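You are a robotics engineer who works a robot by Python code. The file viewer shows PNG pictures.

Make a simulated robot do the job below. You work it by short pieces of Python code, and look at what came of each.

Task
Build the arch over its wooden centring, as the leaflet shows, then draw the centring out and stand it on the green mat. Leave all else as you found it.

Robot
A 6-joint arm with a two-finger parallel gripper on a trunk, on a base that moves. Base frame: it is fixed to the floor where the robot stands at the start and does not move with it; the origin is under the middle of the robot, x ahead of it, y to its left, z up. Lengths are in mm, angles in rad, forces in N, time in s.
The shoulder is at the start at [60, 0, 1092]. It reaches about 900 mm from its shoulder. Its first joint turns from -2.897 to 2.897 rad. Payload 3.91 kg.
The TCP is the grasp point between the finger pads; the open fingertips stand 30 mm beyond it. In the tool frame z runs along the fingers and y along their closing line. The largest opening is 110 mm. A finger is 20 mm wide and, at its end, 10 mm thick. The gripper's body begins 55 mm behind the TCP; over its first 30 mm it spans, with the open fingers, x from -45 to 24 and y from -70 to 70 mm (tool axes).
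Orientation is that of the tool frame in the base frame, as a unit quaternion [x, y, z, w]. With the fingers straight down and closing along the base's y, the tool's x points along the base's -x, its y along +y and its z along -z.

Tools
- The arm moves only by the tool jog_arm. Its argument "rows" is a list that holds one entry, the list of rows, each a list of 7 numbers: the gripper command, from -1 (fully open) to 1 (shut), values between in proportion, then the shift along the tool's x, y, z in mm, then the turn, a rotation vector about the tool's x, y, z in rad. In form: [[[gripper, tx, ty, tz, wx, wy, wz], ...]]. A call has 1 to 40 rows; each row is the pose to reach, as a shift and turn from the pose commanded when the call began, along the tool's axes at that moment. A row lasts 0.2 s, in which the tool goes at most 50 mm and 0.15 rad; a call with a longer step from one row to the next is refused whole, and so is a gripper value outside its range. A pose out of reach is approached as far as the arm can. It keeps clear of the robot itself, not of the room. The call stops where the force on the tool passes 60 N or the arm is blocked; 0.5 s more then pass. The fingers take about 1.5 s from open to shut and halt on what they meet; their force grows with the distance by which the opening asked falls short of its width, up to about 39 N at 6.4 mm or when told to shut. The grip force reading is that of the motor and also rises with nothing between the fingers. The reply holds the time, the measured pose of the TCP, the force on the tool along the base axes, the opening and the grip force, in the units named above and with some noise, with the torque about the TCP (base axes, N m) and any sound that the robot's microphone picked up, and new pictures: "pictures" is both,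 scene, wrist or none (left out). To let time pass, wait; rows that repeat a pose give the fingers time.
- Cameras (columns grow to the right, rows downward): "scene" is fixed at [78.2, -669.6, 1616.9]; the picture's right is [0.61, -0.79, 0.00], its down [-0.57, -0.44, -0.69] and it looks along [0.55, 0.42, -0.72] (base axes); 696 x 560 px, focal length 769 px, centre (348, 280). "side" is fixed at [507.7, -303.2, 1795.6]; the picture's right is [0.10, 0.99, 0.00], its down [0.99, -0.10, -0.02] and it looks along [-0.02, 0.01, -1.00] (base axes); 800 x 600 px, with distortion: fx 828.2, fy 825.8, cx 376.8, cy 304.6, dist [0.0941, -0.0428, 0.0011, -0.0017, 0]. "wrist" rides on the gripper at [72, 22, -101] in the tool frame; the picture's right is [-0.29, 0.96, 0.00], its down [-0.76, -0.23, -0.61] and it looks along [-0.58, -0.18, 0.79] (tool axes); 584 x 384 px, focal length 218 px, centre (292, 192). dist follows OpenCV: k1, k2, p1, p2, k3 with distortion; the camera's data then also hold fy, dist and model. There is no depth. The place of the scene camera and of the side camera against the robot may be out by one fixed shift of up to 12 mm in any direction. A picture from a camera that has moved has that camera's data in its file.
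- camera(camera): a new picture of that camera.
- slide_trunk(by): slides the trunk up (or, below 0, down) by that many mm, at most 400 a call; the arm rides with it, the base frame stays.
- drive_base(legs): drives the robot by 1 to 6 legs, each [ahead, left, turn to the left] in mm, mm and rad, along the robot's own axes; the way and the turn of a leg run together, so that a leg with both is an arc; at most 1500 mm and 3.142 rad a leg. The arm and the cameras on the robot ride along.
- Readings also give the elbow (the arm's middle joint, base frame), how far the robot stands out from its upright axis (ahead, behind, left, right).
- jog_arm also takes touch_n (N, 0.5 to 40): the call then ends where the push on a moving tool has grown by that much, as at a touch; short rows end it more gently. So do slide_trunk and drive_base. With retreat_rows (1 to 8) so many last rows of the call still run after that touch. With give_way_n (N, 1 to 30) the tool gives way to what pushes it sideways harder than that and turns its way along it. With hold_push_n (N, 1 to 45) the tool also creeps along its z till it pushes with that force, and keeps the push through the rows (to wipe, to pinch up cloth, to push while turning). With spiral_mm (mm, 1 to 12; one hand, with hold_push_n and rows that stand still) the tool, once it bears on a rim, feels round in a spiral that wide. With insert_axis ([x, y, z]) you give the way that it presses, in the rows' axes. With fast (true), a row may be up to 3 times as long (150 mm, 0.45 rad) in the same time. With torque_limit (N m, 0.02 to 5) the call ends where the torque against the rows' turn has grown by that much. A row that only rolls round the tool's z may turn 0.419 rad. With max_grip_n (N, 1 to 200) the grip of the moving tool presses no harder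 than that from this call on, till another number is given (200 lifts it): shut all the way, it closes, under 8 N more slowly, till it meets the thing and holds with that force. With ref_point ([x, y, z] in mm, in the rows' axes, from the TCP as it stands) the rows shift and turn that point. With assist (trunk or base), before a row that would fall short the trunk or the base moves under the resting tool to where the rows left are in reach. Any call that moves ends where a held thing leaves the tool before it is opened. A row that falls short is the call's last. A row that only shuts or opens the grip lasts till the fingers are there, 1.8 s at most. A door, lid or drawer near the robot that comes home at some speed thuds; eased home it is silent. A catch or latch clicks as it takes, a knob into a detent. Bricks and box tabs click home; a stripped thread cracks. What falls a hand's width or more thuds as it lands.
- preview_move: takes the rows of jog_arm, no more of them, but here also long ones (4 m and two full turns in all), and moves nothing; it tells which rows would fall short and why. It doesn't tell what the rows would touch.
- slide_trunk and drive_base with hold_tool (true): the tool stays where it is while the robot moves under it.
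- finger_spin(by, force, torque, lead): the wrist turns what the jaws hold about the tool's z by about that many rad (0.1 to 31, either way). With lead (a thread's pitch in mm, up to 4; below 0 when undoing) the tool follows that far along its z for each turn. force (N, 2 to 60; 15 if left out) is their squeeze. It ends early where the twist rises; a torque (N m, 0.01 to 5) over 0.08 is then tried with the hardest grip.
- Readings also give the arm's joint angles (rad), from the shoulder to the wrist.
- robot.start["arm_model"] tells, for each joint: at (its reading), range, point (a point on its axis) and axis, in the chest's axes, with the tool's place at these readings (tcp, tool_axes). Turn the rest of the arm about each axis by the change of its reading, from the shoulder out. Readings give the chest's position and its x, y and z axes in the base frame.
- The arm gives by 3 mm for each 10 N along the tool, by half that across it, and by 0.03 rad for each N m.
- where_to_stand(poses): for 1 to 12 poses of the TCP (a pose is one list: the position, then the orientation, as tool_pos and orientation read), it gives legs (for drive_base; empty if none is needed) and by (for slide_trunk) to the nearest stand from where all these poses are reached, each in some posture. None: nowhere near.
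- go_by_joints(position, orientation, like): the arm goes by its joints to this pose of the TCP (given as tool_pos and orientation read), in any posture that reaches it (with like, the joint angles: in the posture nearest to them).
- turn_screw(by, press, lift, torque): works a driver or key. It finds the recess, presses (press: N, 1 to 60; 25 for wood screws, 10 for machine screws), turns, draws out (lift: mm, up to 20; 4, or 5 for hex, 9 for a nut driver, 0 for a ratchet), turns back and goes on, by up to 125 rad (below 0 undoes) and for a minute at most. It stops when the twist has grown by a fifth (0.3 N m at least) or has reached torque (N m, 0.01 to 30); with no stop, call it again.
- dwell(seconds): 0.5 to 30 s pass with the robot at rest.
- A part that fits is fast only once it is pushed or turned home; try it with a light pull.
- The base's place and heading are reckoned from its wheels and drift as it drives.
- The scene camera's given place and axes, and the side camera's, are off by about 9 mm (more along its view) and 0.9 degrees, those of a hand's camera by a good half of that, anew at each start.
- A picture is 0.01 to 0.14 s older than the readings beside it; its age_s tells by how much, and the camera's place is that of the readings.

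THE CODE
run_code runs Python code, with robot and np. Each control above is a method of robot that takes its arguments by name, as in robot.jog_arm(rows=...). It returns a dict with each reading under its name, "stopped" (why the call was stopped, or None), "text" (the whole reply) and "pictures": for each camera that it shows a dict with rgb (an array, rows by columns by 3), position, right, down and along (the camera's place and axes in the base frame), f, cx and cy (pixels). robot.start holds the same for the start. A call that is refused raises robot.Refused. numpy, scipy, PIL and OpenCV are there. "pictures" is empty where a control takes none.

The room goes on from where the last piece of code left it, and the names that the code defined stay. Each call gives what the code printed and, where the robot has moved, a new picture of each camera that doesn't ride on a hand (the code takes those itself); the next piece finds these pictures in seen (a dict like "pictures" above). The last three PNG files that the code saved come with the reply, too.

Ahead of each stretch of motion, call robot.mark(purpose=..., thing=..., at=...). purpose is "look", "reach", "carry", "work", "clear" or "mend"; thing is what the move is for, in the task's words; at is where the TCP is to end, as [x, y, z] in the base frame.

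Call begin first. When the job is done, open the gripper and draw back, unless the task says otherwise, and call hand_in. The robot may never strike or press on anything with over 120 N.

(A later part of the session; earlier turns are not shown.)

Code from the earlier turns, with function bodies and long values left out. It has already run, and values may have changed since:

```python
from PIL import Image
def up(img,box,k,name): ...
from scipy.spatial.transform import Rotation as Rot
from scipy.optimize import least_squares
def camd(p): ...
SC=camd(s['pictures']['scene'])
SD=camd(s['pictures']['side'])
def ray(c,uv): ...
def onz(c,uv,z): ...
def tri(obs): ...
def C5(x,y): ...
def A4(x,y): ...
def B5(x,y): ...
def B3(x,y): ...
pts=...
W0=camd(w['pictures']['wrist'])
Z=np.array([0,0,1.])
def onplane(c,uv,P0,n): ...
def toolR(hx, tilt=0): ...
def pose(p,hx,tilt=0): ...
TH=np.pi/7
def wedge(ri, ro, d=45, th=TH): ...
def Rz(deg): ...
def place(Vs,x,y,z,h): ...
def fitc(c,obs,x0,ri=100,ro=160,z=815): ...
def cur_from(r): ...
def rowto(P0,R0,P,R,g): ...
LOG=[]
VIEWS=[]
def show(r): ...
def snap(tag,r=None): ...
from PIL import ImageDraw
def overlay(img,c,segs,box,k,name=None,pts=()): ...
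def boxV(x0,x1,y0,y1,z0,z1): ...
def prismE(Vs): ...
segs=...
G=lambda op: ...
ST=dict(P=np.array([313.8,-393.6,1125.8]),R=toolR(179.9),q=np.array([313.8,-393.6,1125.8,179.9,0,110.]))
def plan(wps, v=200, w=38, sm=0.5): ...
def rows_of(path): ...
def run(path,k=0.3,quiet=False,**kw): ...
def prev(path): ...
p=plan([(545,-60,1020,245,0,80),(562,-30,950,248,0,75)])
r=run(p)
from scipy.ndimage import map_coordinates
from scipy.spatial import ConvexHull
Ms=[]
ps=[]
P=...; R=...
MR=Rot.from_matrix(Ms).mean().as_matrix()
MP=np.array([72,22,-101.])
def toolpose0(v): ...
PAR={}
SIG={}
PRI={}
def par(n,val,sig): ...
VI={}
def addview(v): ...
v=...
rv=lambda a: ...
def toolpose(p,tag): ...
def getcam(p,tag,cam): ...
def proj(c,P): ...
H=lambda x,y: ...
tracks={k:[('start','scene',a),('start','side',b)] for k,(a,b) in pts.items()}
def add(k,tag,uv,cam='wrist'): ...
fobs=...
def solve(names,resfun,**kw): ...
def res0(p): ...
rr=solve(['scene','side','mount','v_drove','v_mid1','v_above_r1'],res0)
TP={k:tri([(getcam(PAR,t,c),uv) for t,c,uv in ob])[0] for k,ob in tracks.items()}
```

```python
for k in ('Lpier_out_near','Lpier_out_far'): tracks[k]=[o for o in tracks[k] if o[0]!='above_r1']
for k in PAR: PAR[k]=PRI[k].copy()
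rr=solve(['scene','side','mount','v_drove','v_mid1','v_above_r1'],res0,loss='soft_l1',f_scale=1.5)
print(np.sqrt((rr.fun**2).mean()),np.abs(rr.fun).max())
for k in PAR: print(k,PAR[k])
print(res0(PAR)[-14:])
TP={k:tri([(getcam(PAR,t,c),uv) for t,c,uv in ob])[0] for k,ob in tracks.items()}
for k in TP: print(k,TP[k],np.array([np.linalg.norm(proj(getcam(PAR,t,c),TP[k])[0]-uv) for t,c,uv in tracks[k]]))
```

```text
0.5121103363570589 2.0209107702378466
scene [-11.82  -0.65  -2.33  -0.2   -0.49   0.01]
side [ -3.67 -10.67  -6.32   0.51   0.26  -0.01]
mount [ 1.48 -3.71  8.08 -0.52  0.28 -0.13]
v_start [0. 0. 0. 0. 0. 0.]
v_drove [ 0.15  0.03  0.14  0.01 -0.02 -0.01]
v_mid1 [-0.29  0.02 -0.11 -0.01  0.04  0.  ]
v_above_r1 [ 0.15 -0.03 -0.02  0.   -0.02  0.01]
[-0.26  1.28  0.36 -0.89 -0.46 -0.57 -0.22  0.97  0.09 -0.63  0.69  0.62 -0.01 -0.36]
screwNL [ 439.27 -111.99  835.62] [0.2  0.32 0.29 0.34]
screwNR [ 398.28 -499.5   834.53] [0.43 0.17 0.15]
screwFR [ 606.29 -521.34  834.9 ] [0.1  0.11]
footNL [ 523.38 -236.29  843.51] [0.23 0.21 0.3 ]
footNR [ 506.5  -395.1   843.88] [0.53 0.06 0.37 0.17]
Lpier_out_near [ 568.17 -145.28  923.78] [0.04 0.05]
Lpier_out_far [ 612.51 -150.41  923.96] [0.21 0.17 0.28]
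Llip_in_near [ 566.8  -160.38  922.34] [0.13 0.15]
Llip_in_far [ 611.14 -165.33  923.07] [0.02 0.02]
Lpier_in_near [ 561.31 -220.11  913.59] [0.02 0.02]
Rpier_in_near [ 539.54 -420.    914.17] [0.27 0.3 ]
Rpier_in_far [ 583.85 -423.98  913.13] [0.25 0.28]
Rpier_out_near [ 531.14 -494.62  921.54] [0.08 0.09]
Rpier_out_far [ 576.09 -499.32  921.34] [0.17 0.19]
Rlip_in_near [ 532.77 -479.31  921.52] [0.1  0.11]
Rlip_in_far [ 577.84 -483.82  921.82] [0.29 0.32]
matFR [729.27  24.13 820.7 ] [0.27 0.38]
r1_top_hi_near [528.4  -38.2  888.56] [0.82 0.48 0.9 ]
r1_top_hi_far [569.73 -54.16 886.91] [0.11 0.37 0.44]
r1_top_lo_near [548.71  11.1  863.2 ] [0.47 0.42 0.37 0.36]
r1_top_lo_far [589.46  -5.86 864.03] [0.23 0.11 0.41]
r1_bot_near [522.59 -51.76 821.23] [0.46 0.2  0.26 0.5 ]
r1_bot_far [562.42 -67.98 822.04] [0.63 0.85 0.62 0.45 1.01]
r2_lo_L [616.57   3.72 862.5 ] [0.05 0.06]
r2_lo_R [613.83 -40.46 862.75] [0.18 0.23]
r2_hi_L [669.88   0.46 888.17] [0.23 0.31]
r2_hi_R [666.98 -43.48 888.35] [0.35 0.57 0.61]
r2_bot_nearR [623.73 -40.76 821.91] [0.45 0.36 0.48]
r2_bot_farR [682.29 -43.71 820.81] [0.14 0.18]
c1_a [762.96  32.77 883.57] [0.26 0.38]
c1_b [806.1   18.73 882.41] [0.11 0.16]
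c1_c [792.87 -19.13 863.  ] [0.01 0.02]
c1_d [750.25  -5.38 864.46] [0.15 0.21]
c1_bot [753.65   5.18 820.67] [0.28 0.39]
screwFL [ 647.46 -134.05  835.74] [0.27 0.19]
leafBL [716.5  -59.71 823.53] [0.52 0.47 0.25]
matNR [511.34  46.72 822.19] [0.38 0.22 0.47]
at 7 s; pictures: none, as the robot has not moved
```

```python
def prism(pr,y0,y1): return np.array([[a,y0,b] for a,b in pr]+[[a,y1,b] for a,b in pr],float)
par('zt',820.5,10);par('arch',[572.1,-322.3,913.5,83.9],10)
par('plate',[210,-60,180,833],10);par('pier',[101,176,161,22.5,9],5)
par('cent',[0,0,0],[5,5,2]);par('cdim',[100,100,100,100,20,0],[5,5,5,5,5,1]);par('foot',[80,60,843.5],5)
par('red',[100,160,45],5);par('cream',[100,145,45],5);par('keyd',[22.3,39,72,45],[5,5,10,3])
par('mat',[634.5,155,110,120],10)
par('r1',[553.5,-32,248],20);par('r2',[654,-20,-3],20);par('r3',[880,178,168.6],30);par('r4',[888,15,290.6],30);par('c1',[782,12,72],30)
par('c2',[410,245,250],50);par('key',[427,137,103],30)
POSE={}   # (stone,tag) -> function p -> (R,t) or None, for stones no longer on the table
MOVED={}  # stone -> list of (view index from, fn)
def stone_pose(p,n,tag):
    i=[v['tag'] for v in VIEWS].index(tag); fn=None
    for i0,f in MOVED.get(n,[]):
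        if i>=i0: fn=f
    if fn: return fn(p,tag)
    x,y,h=p[n]; return Rz(h),np.array([x,y,p['zt'][0]])
def stone_shape(p,n):
    if n=='key':
        a,b,h,d=p['keyd']; return prism([(-a,0),(a,0),(b,h),(-b,h)],-d/2,d/2)
    return wedge(*p['red' if n[0]=='r' else 'cream'])
STONES=['r1','r2','r3','r4','c1','c2','key']
def objects(p,tag):
    O={};a=p['arch'];Ra=Rz(a[3]);A=lambda Vs:Vs@Ra.T+a[:3];zs=a[2];zt=p['zt'][0]
    pl=p['plate'];O['plate']=A(boxV(-pl[0],pl[0],pl[1],pl[2],zt-zs,pl[3]-zs))
    pi_,po,li,d,lh=p['pier'];zp=pl[3]-zs
    for sgn,nm in((1,'L'),(-1,'R')):
        O['pier'+nm]=A(boxV(sgn*pi_,sgn*po,-d,d,-20,0));O['lip'+nm]=A(boxV(sgn*li,sgn*po,-d,d,-1,lh))
        O['_pb'+nm]=A(boxV(sgn*pi_,sgn*po,-d,d,zp,-21));O['_pc'+nm]=A(boxV(sgn*pi_,sgn*(po+3),-d-3,d+3,zp,zp+20))
    c=p['cent'];Rc=Rz(c[2]);Cc=lambda Vs:A(Vs@Rc.T+[c[0],c[1],0]);cd=p['cdim']
    rs=[cd[0],cd[1],cd[2],cd[3],cd[3],cd[2],cd[1],cd[0]]
    O['cent']=Cc(prism([(rs[k]*np.cos(k*TH),rs[k]*np.sin(k*TH)+cd[5]) for k in range(8)]+[(-cd[0],zp),(cd[0],zp)],-cd[4],cd[4]))
    f=p['foot'];O['foot']=Cc(boxV(-f[0],f[0],cd[4]-2,f[1],zp,f[2]-zs));O['_handle']=Cc(boxV(-12,12,18,62,zp,zp+68))
    for n in STONES:
        Rt=stone_pose(p,n,tag)
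        if Rt is not None: O[n]=stone_shape(p,n)@Rt[0].T+Rt[1]
    m=p['mat'];O['mat']=boxV(-m[3],m[3],-m[2],m[2],0,1.5)@Ra.T+[m[0],m[1],zt]
    O['_leaf']=A(np.array([[x,y,z] for x in(-150,278) for y,z in((-113,zt-zs),(-122,zt-zs),(-275,167),(-268,170))]))
    P,R=toolpose(p,tag);T=lambda Vs:Vs@R.T+P;g=p['g_'+tag][0]/2
    O['fingP']=T(boxV(-10,10,g,g+10,-55,30));O['fingN']=T(boxV(-10,10,-g,-g-10,-55,30))
    O['_fP']=T(boxV(-10,10,g+2,g+16,-75,10));O['_fN']=T(boxV(-10,10,-g-2,-g-16,-75,10))
    O['_body']=T(boxV(-25,25,-62,62,-105,-54));O['_box']=T(boxV(-48,0,-18,18,-105,-65));O['_wr']=T(boxV(-40,40,-40,40,-250,-105))
    O['_cam']=T(boxV(30,98,0,42,-135,-92))
    el=np.array(VI[tag]['r']['elbow'],float);wc=P-205*R[:,2];d=wc-el;L=np.linalg.norm(d);d/=L;e1=np.cross(d,Z);e1/=np.linalg.norm(e1)
    O['_fore']=boxV(-70,L+45,-60,60,-60,60)@np.array([d,e1,np.cross(d,e1)])+el
    return O
for v in VIEWS: par('g_'+v['tag'],v['r']['finger_gap'],0.3)
def edge_ids(nm,n):
    E=[]
    for i in range(n): E+=[(i,(i+1)%n),(n+i,n+(i+1)%n),(i,n+i)]
    if nm.startswith('fing'): return [(1,2),(2,3),(3,0)]
    if nm in('mat',): return [(2,3),(6,7),(2,6),(3,7)]
    if nm in('plate','foot'): return [(2,3),(6,7),(2,6),(3,7)]
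    if nm.startswith('lip'): return [(2,3),(6,7),(2,6),(3,7)]
    if nm.startswith('pier'): return [e for e in E if e!=(2,6)]
    if nm=='cent': return [e for e in E if not({e[0]%n,e[1]%n}&{8,9})]
    return E
def occluded(cpos,X,hulls):
    occ=np.zeros(len(X),bool);D=cpos-X;L=np.linalg.norm(D,axis=1);D=D/L[:,None]
    for eq in hulls:
        num=-(X@eq[:,:3].T+eq[:,3]+0.25);den=D@eq[:,:3].T
        with np.errstate(divide='ignore',invalid='ignore'): t=num/den
        t0=np.where(den<0,t,-np.inf).max(1);t1=np.where(den>0,t,np.inf).min(1)
        occ|=(np.maximum(t0,0)<np.minimum(t1,L))
    return occ
def measure(tag,cam,rng=2.0,only=None,thr=9,step=3):
    p=PAR;O=objects(p,tag);c=getcam(p,tag,cam);img=VI[tag][cam].astype(float);Hh,Ww=img.shape[:2]
    hulls=[ConvexHull(Vs).equations for n,Vs in O.items() if not(cam=='wrist' and n in('_cam','_wr','_fore'))]
    out=[]
    for nm,Vs in O.items():
        if nm[0]=='_' or (only and nm not in only): continue
        for i,j in edge_ids(nm,len(Vs)//2):
            if min((Vs[[i,j]]-c['pos'])@c['R'][2])<15: continue
            uv=proj(c,Vs[[i,j]]);L=np.linalg.norm(uv[1]-uv[0])
            if L<7: continue
            t=np.linspace(2.5/L,1-2.5/L,int(np.clip(L/step,2,14)));X=Vs[i]+t[:,None]*(Vs[j]-Vs[i])
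            if nm in STONES and j-i==4: 
                keep=np.abs(t-.5)>0.2;t=t[keep];X=X[keep]
            q=proj(c,X);d=proj(c,X+1e-3*(Vs[j]-Vs[i]))-q;d/=np.linalg.norm(d,axis=1)[:,None];n=np.stack([-d[:,1],d[:,0]],1)
            ok=(q[:,0]>4)&(q[:,0]<Ww-4)&(q[:,1]>4)&(q[:,1]<Hh-4)&~occluded(c['pos'],X,hulls)
            ss=np.arange(-rng-.5,rng+.51,.25)
            for k in np.where(ok)[0]:
                g=q[k]+ss[:,None,None]*n[k]+np.array([-1.2,-.4,.4,1.2])[None,:,None]*d[k]-.5
                pr=np.stack([map_coordinates(img[...,ch],[g[...,1],g[...,0]],order=1,mode='nearest').mean(1) for ch in range(3)],1)
                gr=np.linalg.norm(pr[4:]-pr[:-4],axis=1)/1.73;sg=ss[2:-2];m=gr.argmax()
                if gr[m]<thr or m<1 or m>len(gr)-2: continue
                lo=m;hi=m
                while lo>0 and gr[lo-1]>.6*gr[m]: lo-=1
                while hi<len(gr)-1 and gr[hi+1]>.6*gr[m]: hi+=1
                ww=gr[lo:hi+1]-.6*gr[m];s0=(ww*sg[lo:hi+1]).sum()/ww.sum()
                out.append((nm,i,j,t[k],q[k]+s0*n[k],n[k]))
    return out
def pack(ms):
    D={}
    for m in ms: D.setdefault(m[0],[]).append(m[1:])
    return {k:[np.array(a) for a in zip(*v)] for k,v in D.items()}
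def eres(p,M,detail=False):
    o=[];Oc={};det={}
    for (tag,cam),D in M.items():
        if tag not in Oc: Oc[tag]=objects(p,tag)
        c=getcam(p,tag,cam)
        for nm,(i,j,t,q,n) in D.items():
            Vs=Oc[tag][nm];e=((proj(c,Vs[i]+t[:,None]*(Vs[j]-Vs[i]))-q)*n).sum(1);o.append(e/0.5);det[tag,cam,nm]=e
    return det if detail else np.concatenate(o)
def rob(e): return np.sign(e)*np.sqrt(np.log1p(e*e))
def efit(views,names,rngs=(2.5,1.5),only=None,nfev=12):
    for rng in rngs:
        M={(v[0],v[1]):pack(measure(v[0],v[1],rng,v[2] if len(v)>2 else only)) for v in views}
        r=solve(names,lambda p:rob(eres(p,M)),max_nfev=nfev)
    e=eres(PAR,M)*.5; print('n',len(e),'median |e| px',np.median(np.abs(e)).round(3))
    sd_=np.sqrt(np.diag(np.linalg.inv(r.jac.T@r.jac)));i=0
    for n in names:
        k=len(PAR[n]); 
        if not n.startswith('g_'): print(' ',n,PAR[n],'+-',sd_[i:i+k])
        i+=k
    return M
def draw(tag,cam,box,k,name,M=None,hide=True):
    O=objects(PAR,tag);c=getcam(PAR,tag,cam);segs=[]
    hulls=[ConvexHull(Vs).equations for n,Vs in O.items() if not(cam=='wrist' and n in('_cam','_wr','_fore'))]
    for nm,Vs in O.items():
        if nm[0]=='_': continue
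        for i,j in edge_ids(nm,len(Vs)//2):
            X=Vs[i]+np.linspace(0,1,13)[:,None]*(Vs[j]-Vs[i]);oc=occluded(c['pos'],(X[1:]+X[:-1])/2,hulls)
            segs+=[(X[a],X[a+1]) for a in range(12) if not(hide and oc[a])]
    ps=[q for D in M[tag,cam].values() for q in D[3]] if M and (tag,cam) in M else []
    return overlay(VI[tag][cam],c,segs,box,k,name,ps)
def pfit(n,obs,extra=()):
    def f(p):
        return np.concatenate([proj(getcam(p,t,c),objects(p,t)[n][i])[0]-np.array(uv) for t,c,i,uv in obs])
    r=solve(list(extra) or [n],f); print(n,[PAR[k] for k in (list(extra) or [n])],f(PAR))
pfit('r3',[('start','scene',i,o) for i,o in [(1,B5(371,273)),(5,B5(443,325)),(4,B5(579,262)),(2,B5(388,91)),(6,B5(463,146)),(7,B5(591,152))]])
pfit('r4',[('start','scene',i,o) for i,o in [(3,B5(709,336)),(7,B5(752,264)),(0,B5(741,449))]])
c=getcam(PAR,'above_r1','wrist')
for uv in [(975,385),(1095,312),(1158,403),(1047,461)]: print('key',onz(c,H(*uv),893))
for uv in [(1031,466),(1116,442)]: print('c2 hi',onz(c,H(*uv),883),onz(c,H(*uv),864))
for uv in [(1137,507),(1065,524)]: print('c2 lo',onz(c,H(*uv),864),onz(c,H(*uv),883))
print(onz(c,H(977,432),820.5))
```

```text
r3 [array([882.19, 179.31, 169.09])] [-0.28  0.14  0.18  0.83  0.14  0.62 -0.47 -0.59 -0.08 -0.8   0.53 -0.27]
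r4 [array([891.71,  15.92, 290.95])] [-0.15  0.27  0.06 -0.16  0.09 -0.11]
key [456.93 107.41 893.  ]
key [413.21  96.98 893.  ]
key [394.02 171.74 893.  ]
key [438.19 184.89 893.  ]
c2 hi [440.15 202.31 883.  ] [430.84 236.98 864.  ]
c2 hi [402.93 209.12 883.  ] [389.22 244.6  864.  ]
c2 lo [381.09 329.29 864.  ] [395.66 284.85 883.  ]
c2 lo [420.69 321.11 864.  ] [431.07 277.53 883.  ]
[434.46 250.61 820.5 ]
at 7 s; pictures: none, as the robot has not moved
```

```python
par('c2',[415,273,82],30)
pfit('c2',[('above_r1','wrist',i,H(*o)) for i,o in [(3,(1031,466)),(7,(1116,442)),(6,(1137,507)),(2,(1065,524)),(0,(977,432))]])
pfit('key',[('above_r1','wrist',i,H(*o)) for i,o in [(3,(975,385)),(7,(1095,312)),(6,(1158,403)),(2,(1047,461)),(0,(898,322)),(4,(975,264))]]+[('start','side',i,B3(*o)) for i,o in [(7,(527,128)),(3,(568,246)),(4,(485,141)),(0,(521,248))]]+[('start','scene',2,(190/8,180+320/8)),('start','scene',3,(553/8,180+447/8))],extra=['key','keyd'])
import time;t0=time.time()
F=['fingP','fingN']
BV=[('start','scene'),('start','side'),('above_r1','scene',F+['key']),('drove','scene',F),('mid1','scene',F),('mid1','side',F),('drove','wrist'),('mid1','wrist'),('above_r1','wrist')]
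names=[k for k in PAR if k not in('v_start','g_start')]
M=efit(BV,names,rngs=(2.5,2,1.5));print(time.time()-t0)
draw('start','scene',(150,70,550,470),4,'a.png',M);draw('mid1','wrist',(0,0,584,300),3,'b.png',M);draw('above_r1','wrist',(0,0,584,300),3,'c.png',M);
```

```text
c2 [array([413.82, 273.92,  82.75])] [-1.    1.2   1.83 -0.76  3.67 -0.77 -5.38  2.76  0.66 -1.13]
key [array([426.69, 137.59, 103.88]), array([21.21, 38.92, 74.48, 44.56])] [ 0.2   0.2   0.32 -0.19 -0.09  1.19  0.25 -0.41 -0.43  0.21  0.63 -0.12 -0.3   0.42  0.59 -0.05 -0.63  0.36  0.77  0.55  0.38  1.42  0.32  0.83]
n 2609 median |e| px 0.151
  scene [-13.52   2.99  -0.26  -0.48  -0.52  -0.1 ] +- [0.93 0.83 0.97 0.03 0.04 0.07]
  side [-5.01 -9.68 -5.56  0.4   0.23 -0.14] +- [0.95 0.8  1.06 0.05 0.06 0.07]
  mount [ 1.16 -2.73  7.17 -0.35  0.52  0.11] +- [0.16 0.15 0.24 0.04 0.06 0.07]
  v_drove [ 0.3   0.69  0.09 -0.04  0.02  0.07] +- [0.42 0.41 0.35 0.05 0.06 0.05]
  v_mid1 [-0.17  0.21  0.16 -0.02  0.06  0.04] +- [0.31 0.31 0.31 0.05 0.05 0.05]
  v_above_r1 [-0.09 -0.88 -0.26 -0.02  0.03 -0.05] +- [0.41 0.39 0.34 0.06 0.05 0.05]
  zt [819.52] +- [0.59]
  arch [ 571.29 -323.07  915.31   83.83] +- [0.41 0.37 0.48 0.07]
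  plate [209.35 -59.94 184.95 834.68] +- [ 0.3  10.    0.56  0.57]
  pier [100.29 175.65 160.16  22.49   7.74] +- [0.16 0.25 0.23 0.06 0.14]
  cent [0.02 0.03 0.04] +- [0.07 0.12 0.05]
  cdim [100.44  99.84 100.2   99.98  17.86  -1.26] +- [0.18 0.23 0.29 0.38 0.05 0.36]
  foot [ 79.8   57.89 844.82] +- [0.14 0.21 0.57]
  red [ 97.58 157.16  44.82] +- [0.41 0.43 0.1 ]
  cream [ 94.43 139.51  44.83] +- [0.84 0.95 0.2 ]
  keyd [21.9  39.49 75.13 44.57] +- [0.28 0.16 0.29 0.11]
  mat [633.36 153.37 109.54 119.85] +- [0.67 0.71 0.21 0.33]
  r1 [553.99 -33.85 247.01] +- [0.44 0.44 0.15]
  r2 [654.16 -21.63  -3.29] +- [0.54 0.48 0.17]
  r3 [882.81 177.3  168.52] +- [0.98 0.88 0.44]
  r4 [891.33  13.96 288.97] +- [0.94 0.72 0.41]
  c1 [780.14  10.9   70.12] +- [0.71 0.67 0.38]
  c2 [415.55 275.62  82.97] +- [0.71 1.05 0.68]
  key [427.03 137.58 102.92] +- [0.53 0.64 0.12]
15.59587574005127
at 7 s; pictures: a.png, b.png, c.png
```

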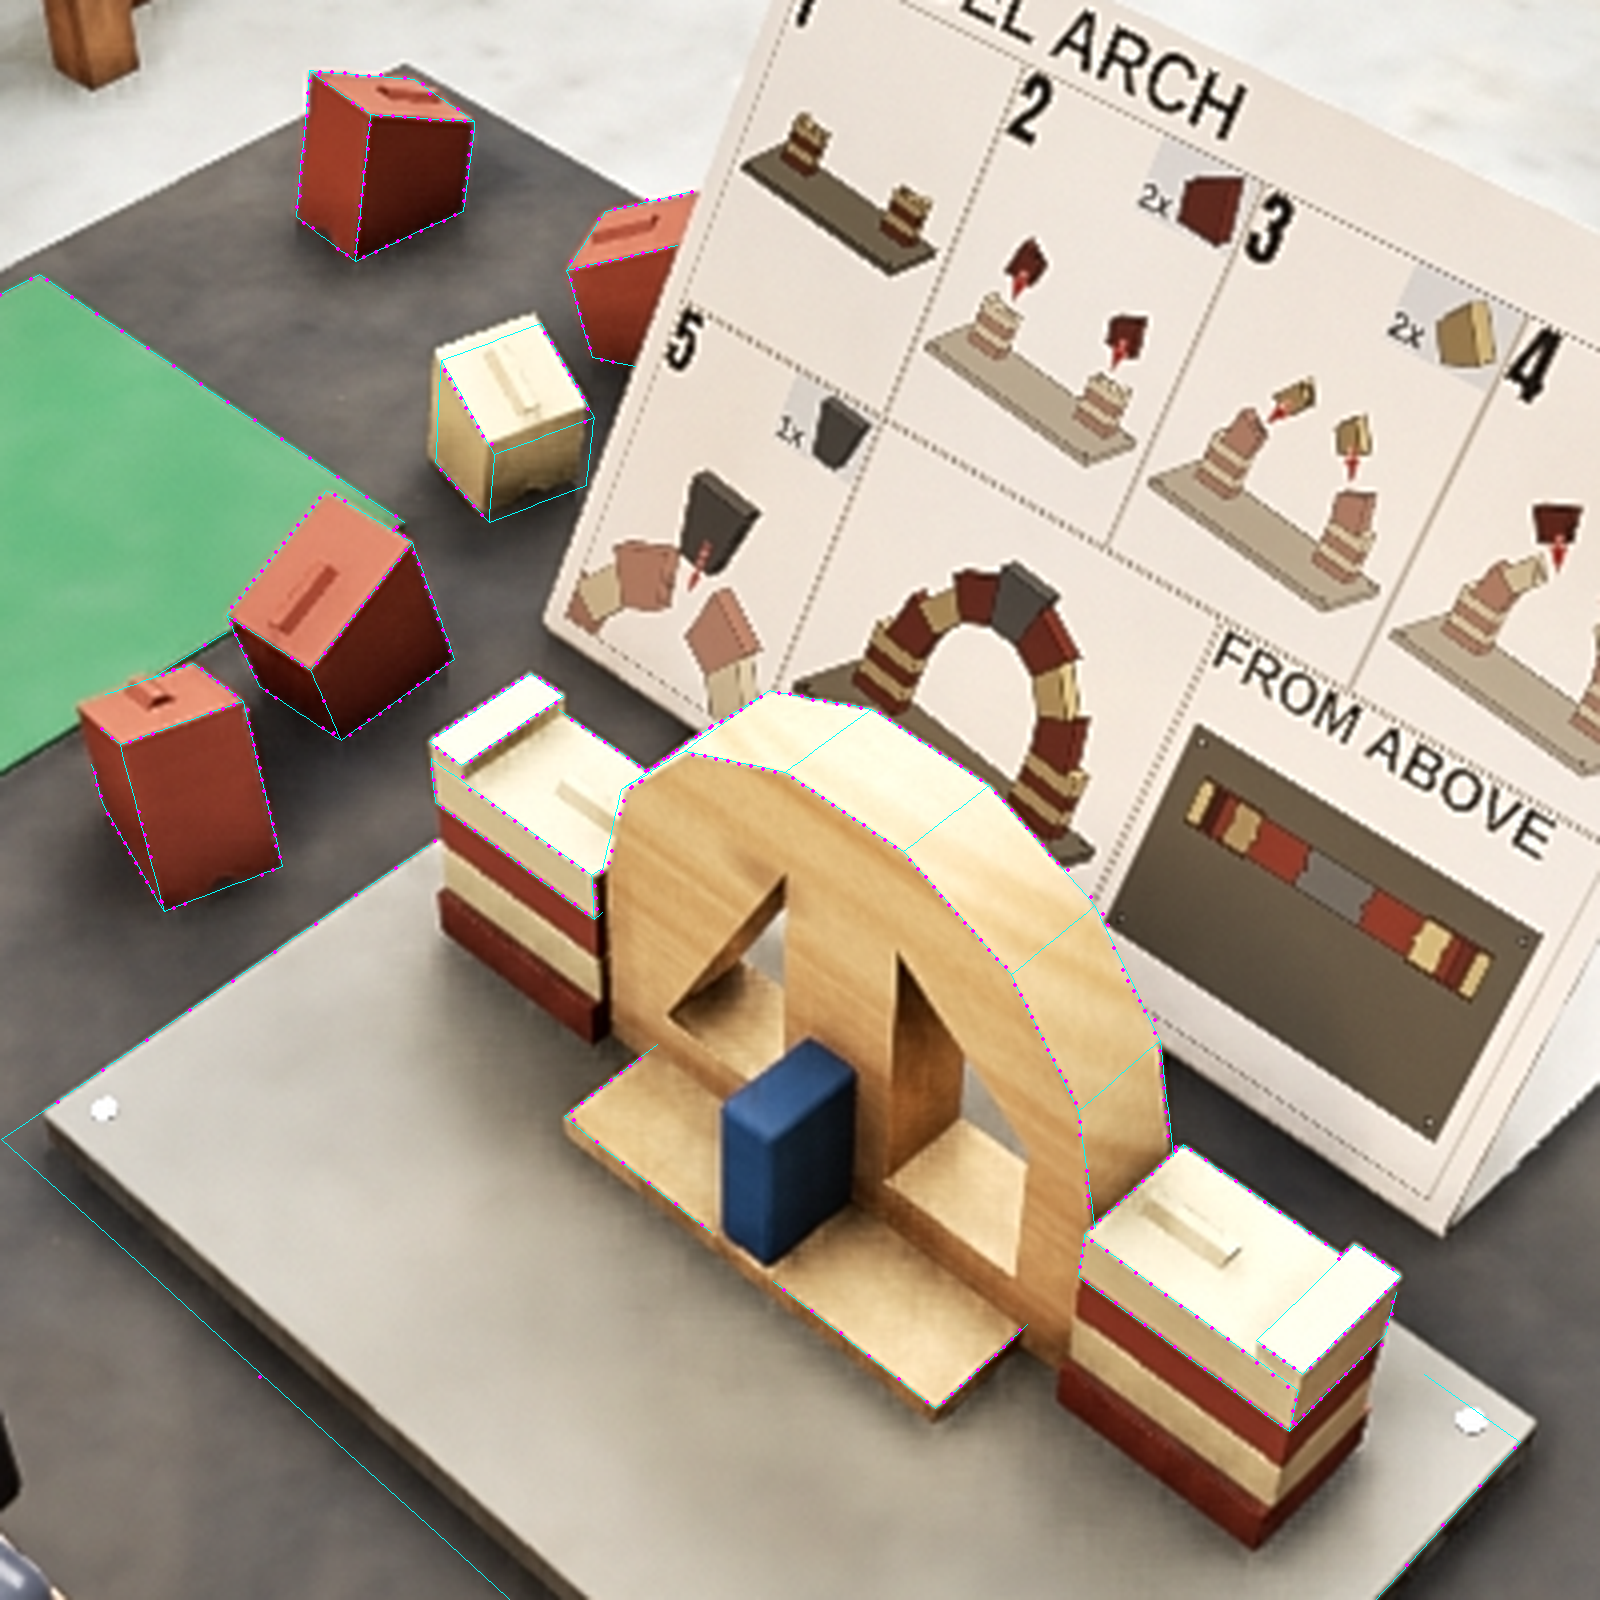

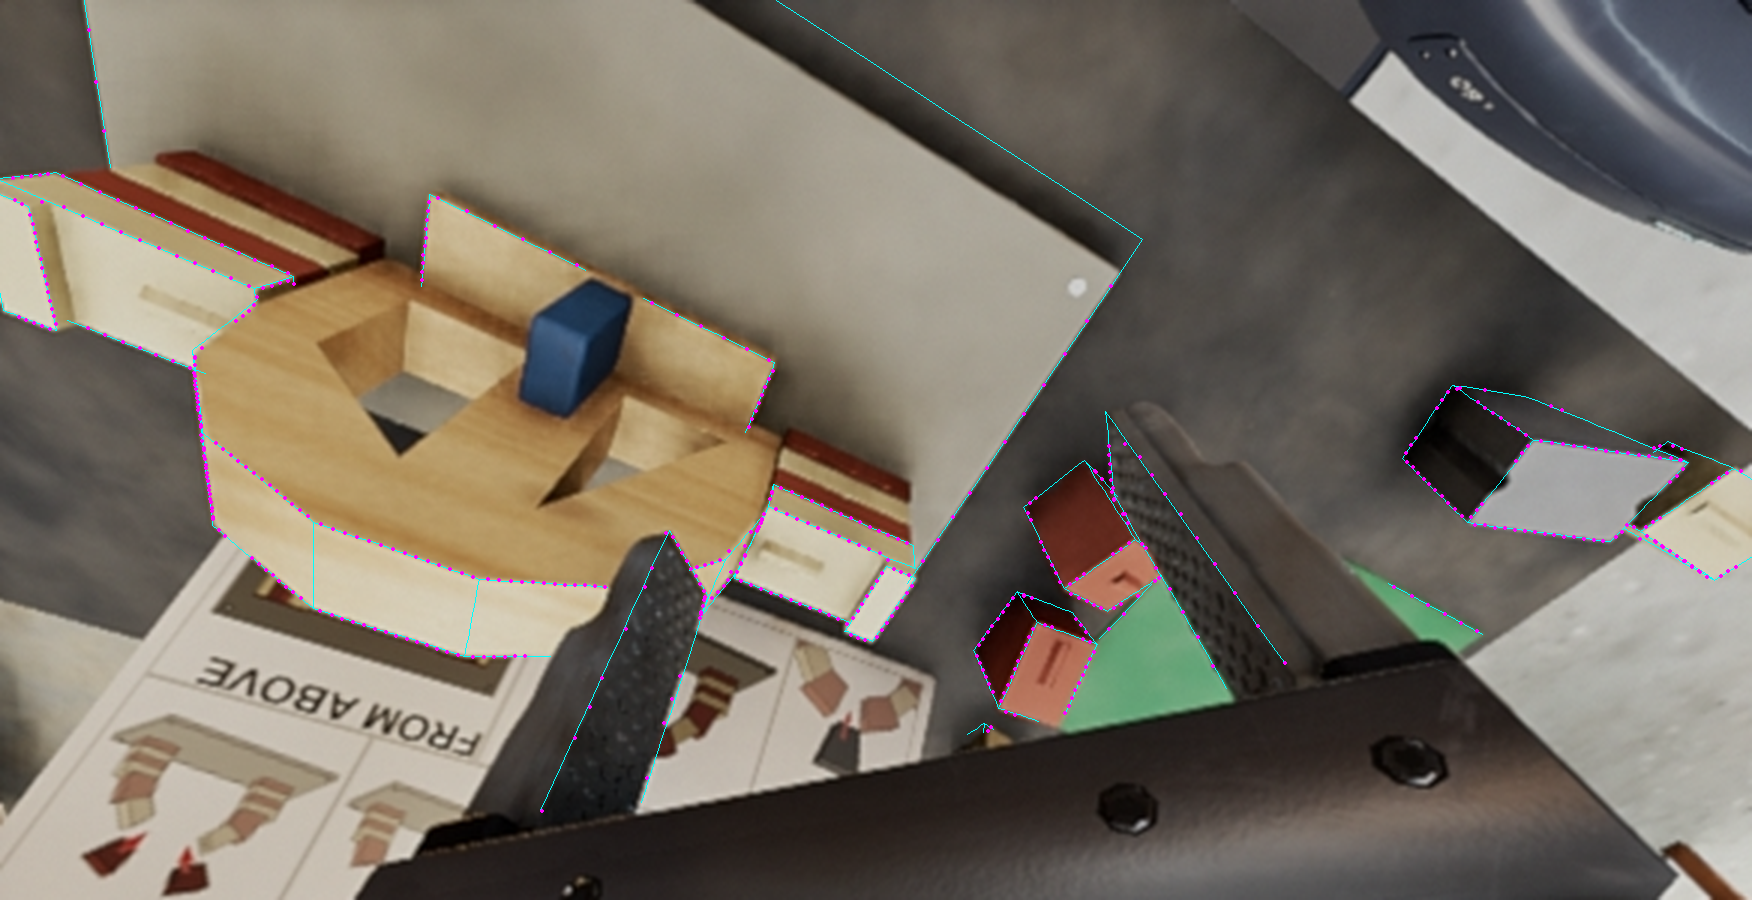

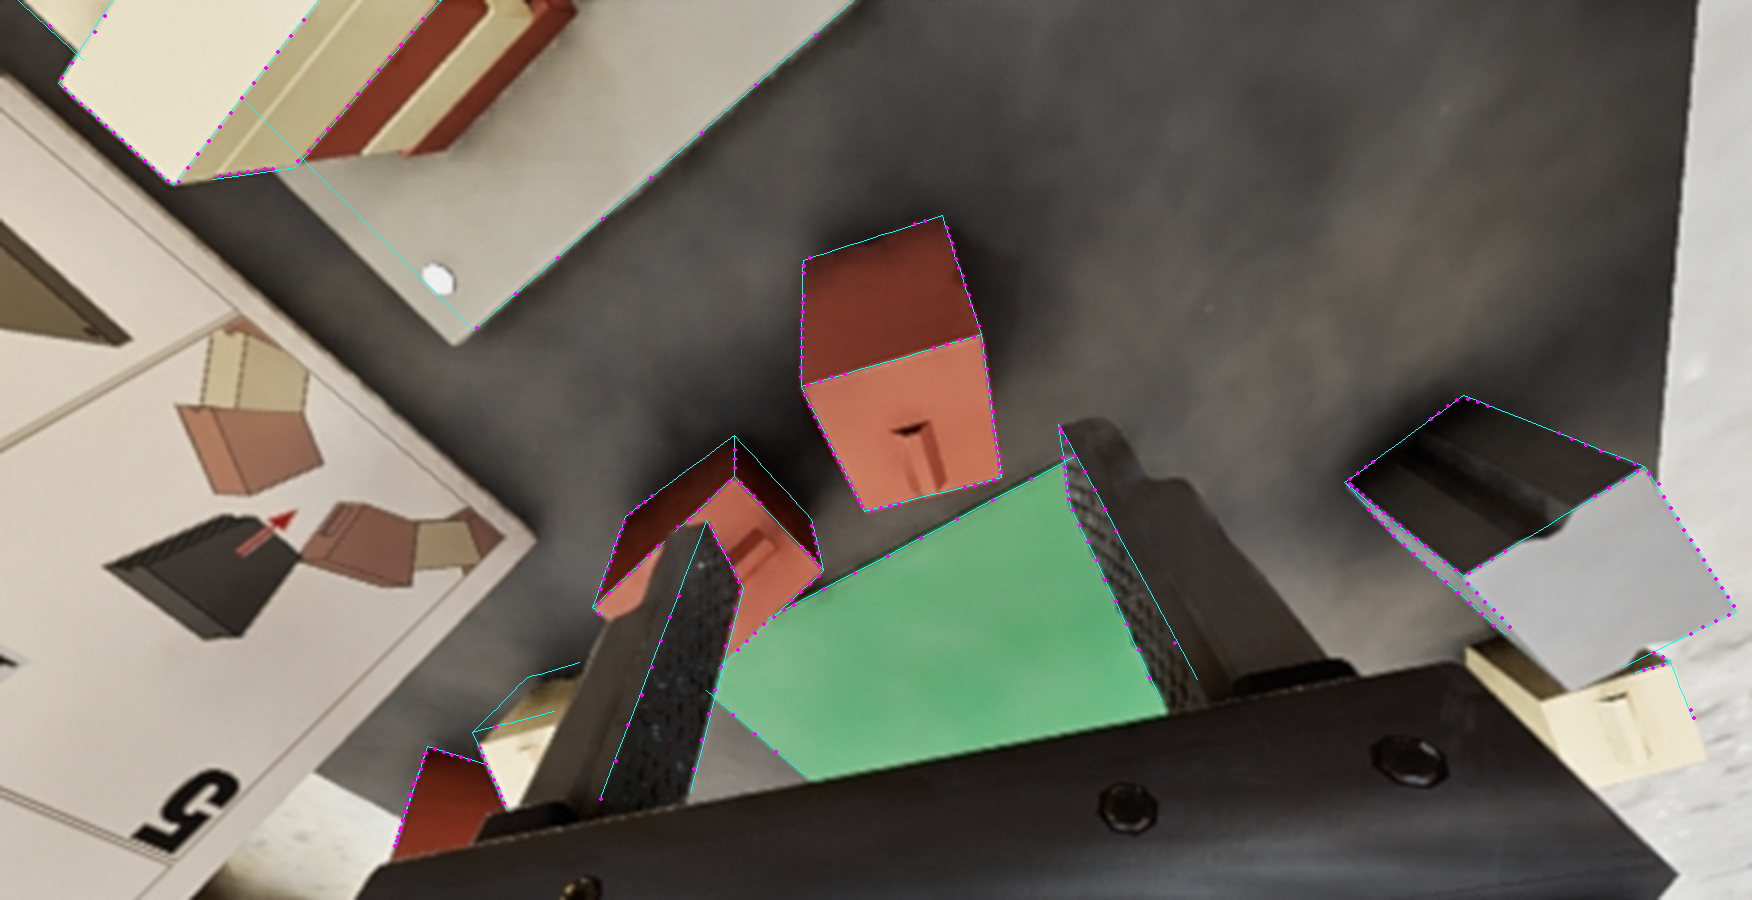

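```python
par('plate',[209.5,-69,170.5,834.6],10)
par('red',[99,159,45,25.7],[5,5,5,1]);par('cream',[100,145,45,25.7],[5,5,5,1])
def stone_shape(p,n):
    if n=='key':
        a,b,h,d=p['keyd']; return prism([(-a,0),(a,0),(b,h),(-b,h)],-d/2,d/2)
    a=p['red' if n[0]=='r' else 'cream']; return wedge(a[0],a[1],a[2],np.radians(a[3]))
pfit('c1',[('start','scene',i,B5(*o)) for i,o in [(6,(541,437)),(2,(667,392)),(3,(733,506)),(7,(610,552)),(4,(603,642))]]+[('start','side',i,B3(*o)) for i,o in [(6,(454,1115)),(2,(430,1239)),(3,(299,1196)),(7,(323,1076)),(4,(311,1054))]])
a=PAR['arch'];print([(onz(getcam(PAR,'start','side'),uv,834.6)-a[:3])@Rz(a[3]) for uv in (A4(42,582),(182.7,237),(547,238))])
M=efit(BV,names,rngs=(2.5,2,1.5,1.5))
draw('start','scene',(150,70,350,310),6,'a.png',M);draw('start','side',(170,220,800,600),3,'b.png',M);
```

```text
c1 [array([782.12,  17.14,  70.89])] [ 0.08 -0.32 -0.29 -0.56  0.04 -0.31 -0.18  0.14 -0.25  0.19  0.6   0.06  0.02  0.18 -0.3   0.08  0.18 -0.35 -1.1   0.09]
[array([-209.13,  -69.47,  -80.71]), array([-209.14,  168.88,  -80.71]), array([209.87, 169.48, -80.71])]
n 2742 median |e| px 0.153
  scene [-13.26   2.83  -0.42  -0.46  -0.5   -0.1 ] +- [0.92 0.82 0.95 0.03 0.04 0.07]
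  side [-4.68 -9.46 -5.69  0.39  0.26 -0.14] +- [0.89 0.78 1.05 0.04 0.06 0.07]
  mount [ 1.19 -2.8   7.15 -0.38  0.51  0.09] +- [0.16 0.15 0.24 0.04 0.06 0.07]
  v_drove [ 0.35  0.7   0.07 -0.05  0.04  0.06] +- [0.42 0.41 0.35 0.05 0.06 0.05]
  v_mid1 [-0.17  0.24  0.18 -0.03  0.06  0.02] +- [0.31 0.31 0.31 0.05 0.05 0.05]
  v_above_r1 [-0.14 -0.92 -0.26  0.03  0.05 -0.03] +- [0.41 0.39 0.34 0.06 0.05 0.05]
  zt [819.71] +- [0.59]
  arch [ 571.18 -322.97  915.34   83.82] +- [0.41 0.37 0.48 0.07]
  plate [209.29 -69.65 169.46 834.81] +- [0.3  0.22 0.27 0.56]
  pier [100.28 175.62 160.14  22.48   7.72] +- [0.16 0.25 0.23 0.06 0.14]
  cent [0.01 0.02 0.05] +- [0.07 0.11 0.05]
  cdim [100.37  99.71 100.09  99.85  17.85  -1.11] +- [0.18 0.24 0.29 0.39 0.05 0.36]
  foot [ 79.77  57.92 844.91] +- [0.14 0.2  0.57]
  red [ 99.01 158.46  44.78  25.43] +- [0.89 0.86 0.1  0.14]
  cream [ 97.78 142.58  44.82  25.9 ] +- [1.54 1.52 0.18 0.37]
  keyd [21.74 39.51 75.3  44.55] +- [0.28 0.15 0.28 0.11]
  mat [633.17 153.37 109.48 119.89] +- [0.66 0.7  0.2  0.32]
  r1 [553.89 -33.78 247.02] +- [0.44 0.44 0.14]
  r2 [653.81 -21.65  -3.22] +- [0.54 0.48 0.17]
  r3 [882.57 177.26 168.47] +- [0.98 0.88 0.44]
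  r4 [890.74  14.12 288.96] +- [0.94 0.72 0.41]
  c1 [782.16  16.86  70.52] +- [0.71 0.61 0.25]
  c2 [415.95 273.44  82.13] +- [0.71 1.03 0.66]
  key [426.89 137.41 102.94] +- [0.53 0.63 0.12]
at 7 s; pictures: a.png, b.png
```

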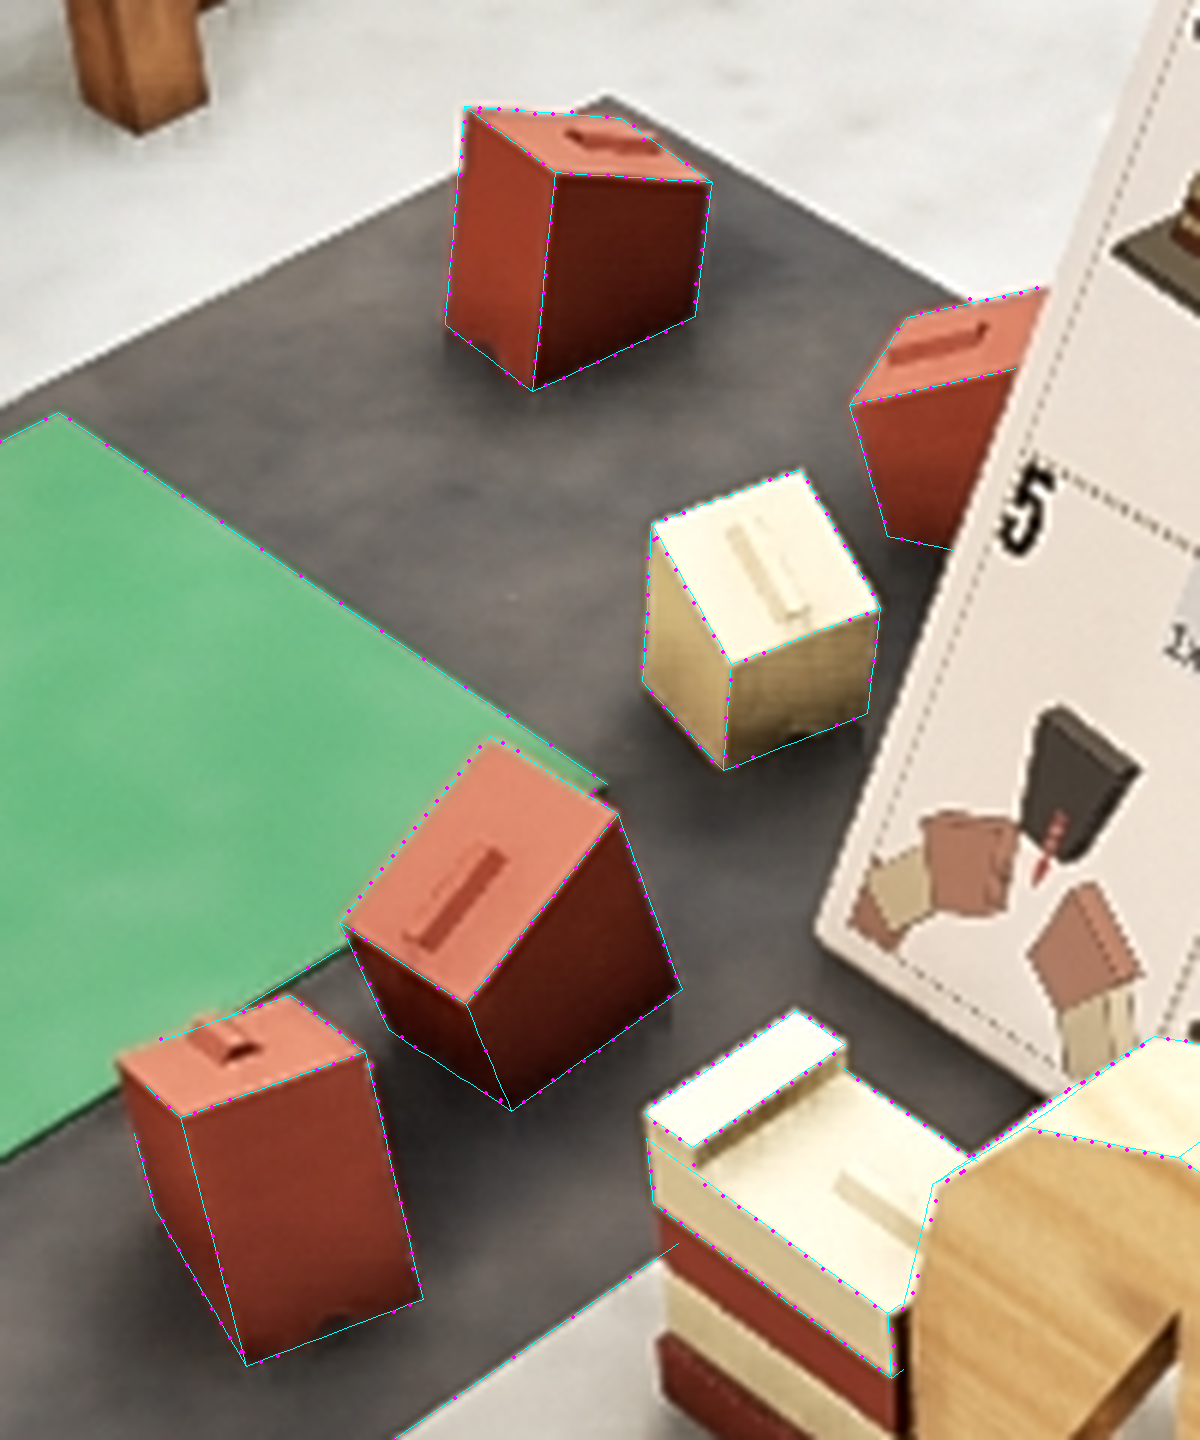

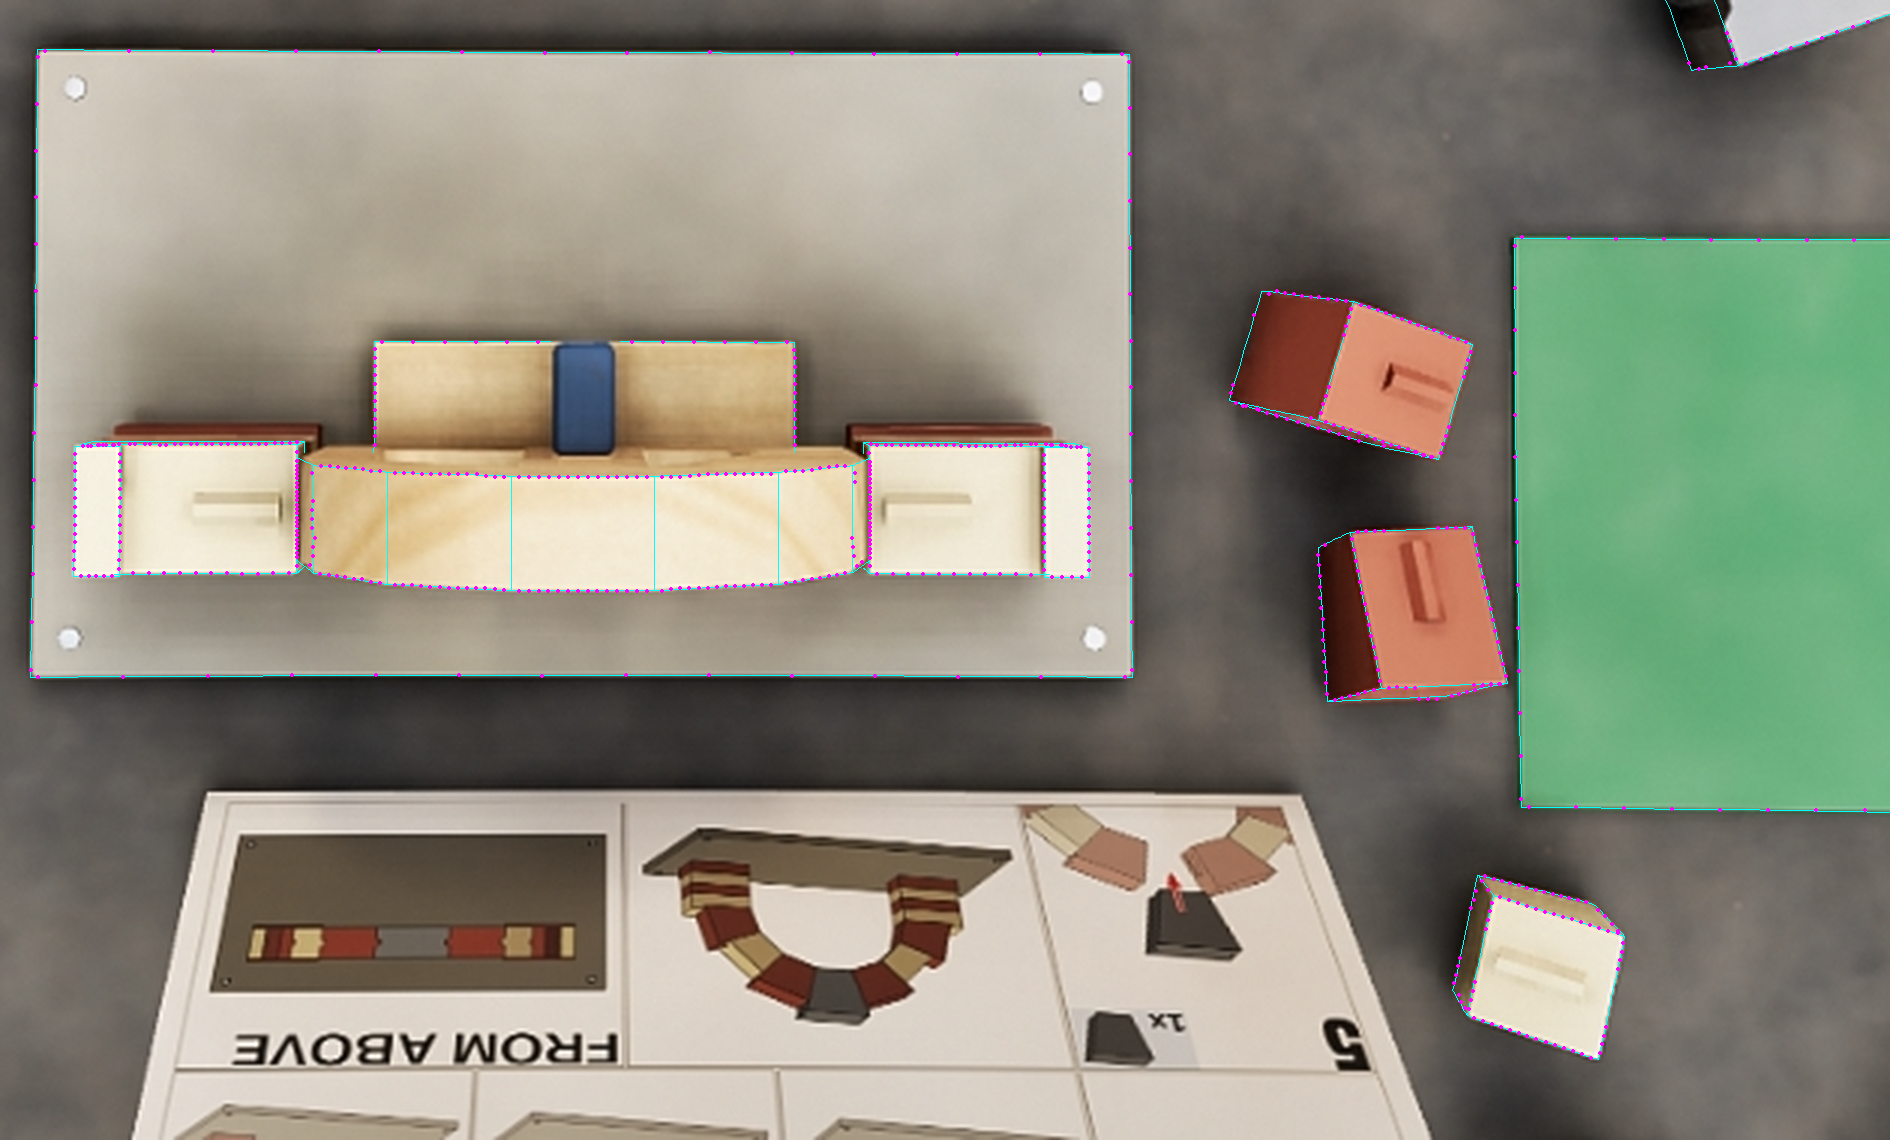

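```python
def Ry(deg): return Rot.from_euler('y',deg,degrees=True).as_matrix()
def grip(op,**kw):
    q=ST['q'].copy();q[:3]=ST['P'];q[5]=op
    r=robot.jog_arm(rows=[[[G(op),0,0,0,0,0,0]]],**kw); ST['q']=q; LOG.append((q,r))
    print('grip:',r['stopped'],r['tool_pos'],'F',r['wrist_force'],'M',r['moment'],'gap',r['finger_gap'],r['finger_force']); return r
def pickpose(n,lx,lz):
    x,y,h=PAR[n]; return np.array([x,y,PAR['zt'][0]])+Rz(h)@[lx,0,lz]
def seat(side,course,n,dr=0.3):
    a=PAR['arch'];R=Rz(a[3]+(0 if side=='L' else 180))@Ry(-course*180/7)
    return R,a[:3]+R@[(130 if n[0]=='r' else 122.5)+dr,0,0]
def look(tag,r):
    v=snap(tag,r);addview(v);par('g_'+tag,r['finger_gap'],0.3);return v
g=pickpose('r1',-4,37);h=PAR['r1'][2];print(g,h)
robot.mark(purpose='reach',thing='first red stone',at=list(g))
r=run(plan([(g[0],g[1],g[2]+55,h,0,68,120),(*g,h,0,68,90)]))
v=look('at_r1',r)
r=grip(0)
Rs,ts=seat('L',0,'r1');tg=ts+Rs@[-4,0,37];AH=PAR['arch'][3];print(tg)
robot.mark(purpose='carry',thing='first red stone',at=list(tg))
p=plan([(g[0],g[1],g[2]+30,h,0,0,120),(g[0]-5,g[1],g[2]+90,h-15,0,0),(570,-110,1020,160,0,0),(tg[0],tg[1],tg[2]+55,AH,0,0),(tg[0],tg[1],tg[2]+17,AH,0,0,80)])
if 'every row' in prev(p) and 40<r['finger_gap']<47:
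    r=run(p);v=look('hov_r1',r);up(v['wrist'],(0,0,584,384),2,'a.png')
```

```text
[555.45 -30.1  856.71] 247.01667337180703
stopped: None | t 8.5 pos [556.6 -30.4 856.3] dP [ 1.15 -0.3  -0.41] dR(deg) [0.03 0.16 0.14] F [0.2, -1.1, 0.0] M [-0.01, 0.0, -0.03] gap 68.0 0.2 q [0.087, 0.756, 0.0, 1.939, 0.003, 0.449, -1.262] chest z 1091.8
    ["joints allow a turn about the tool's z of: [4.189, -1.745]"]
grip: None [556.8, -30.5, 856.8] F [0.6, 0.1, 1.8] M [0.04, 0.0, 0.0] gap 44.3 39.0
[ 584.78 -197.41  952.34]
28 rows: every row is in reach
stopped: None | t 15.6 pos [ 584.5 -199.5  969. ] dP [-0.28 -2.09 -0.34] dR(deg) [ 0.09  0.08 -0.15] F [0.5, 0.5, -1.2] M [0.02, -0.01, 0.01] gap 44.3 39.1 q [0.487, 0.6, 0.0, 1.655, 0.0, 0.89, 1.192] chest z 1091.8
    ["joints allow a turn about the tool's z of: [1.745, -4.189]"]
at 16 s; pictures: scene, side, a.png
```

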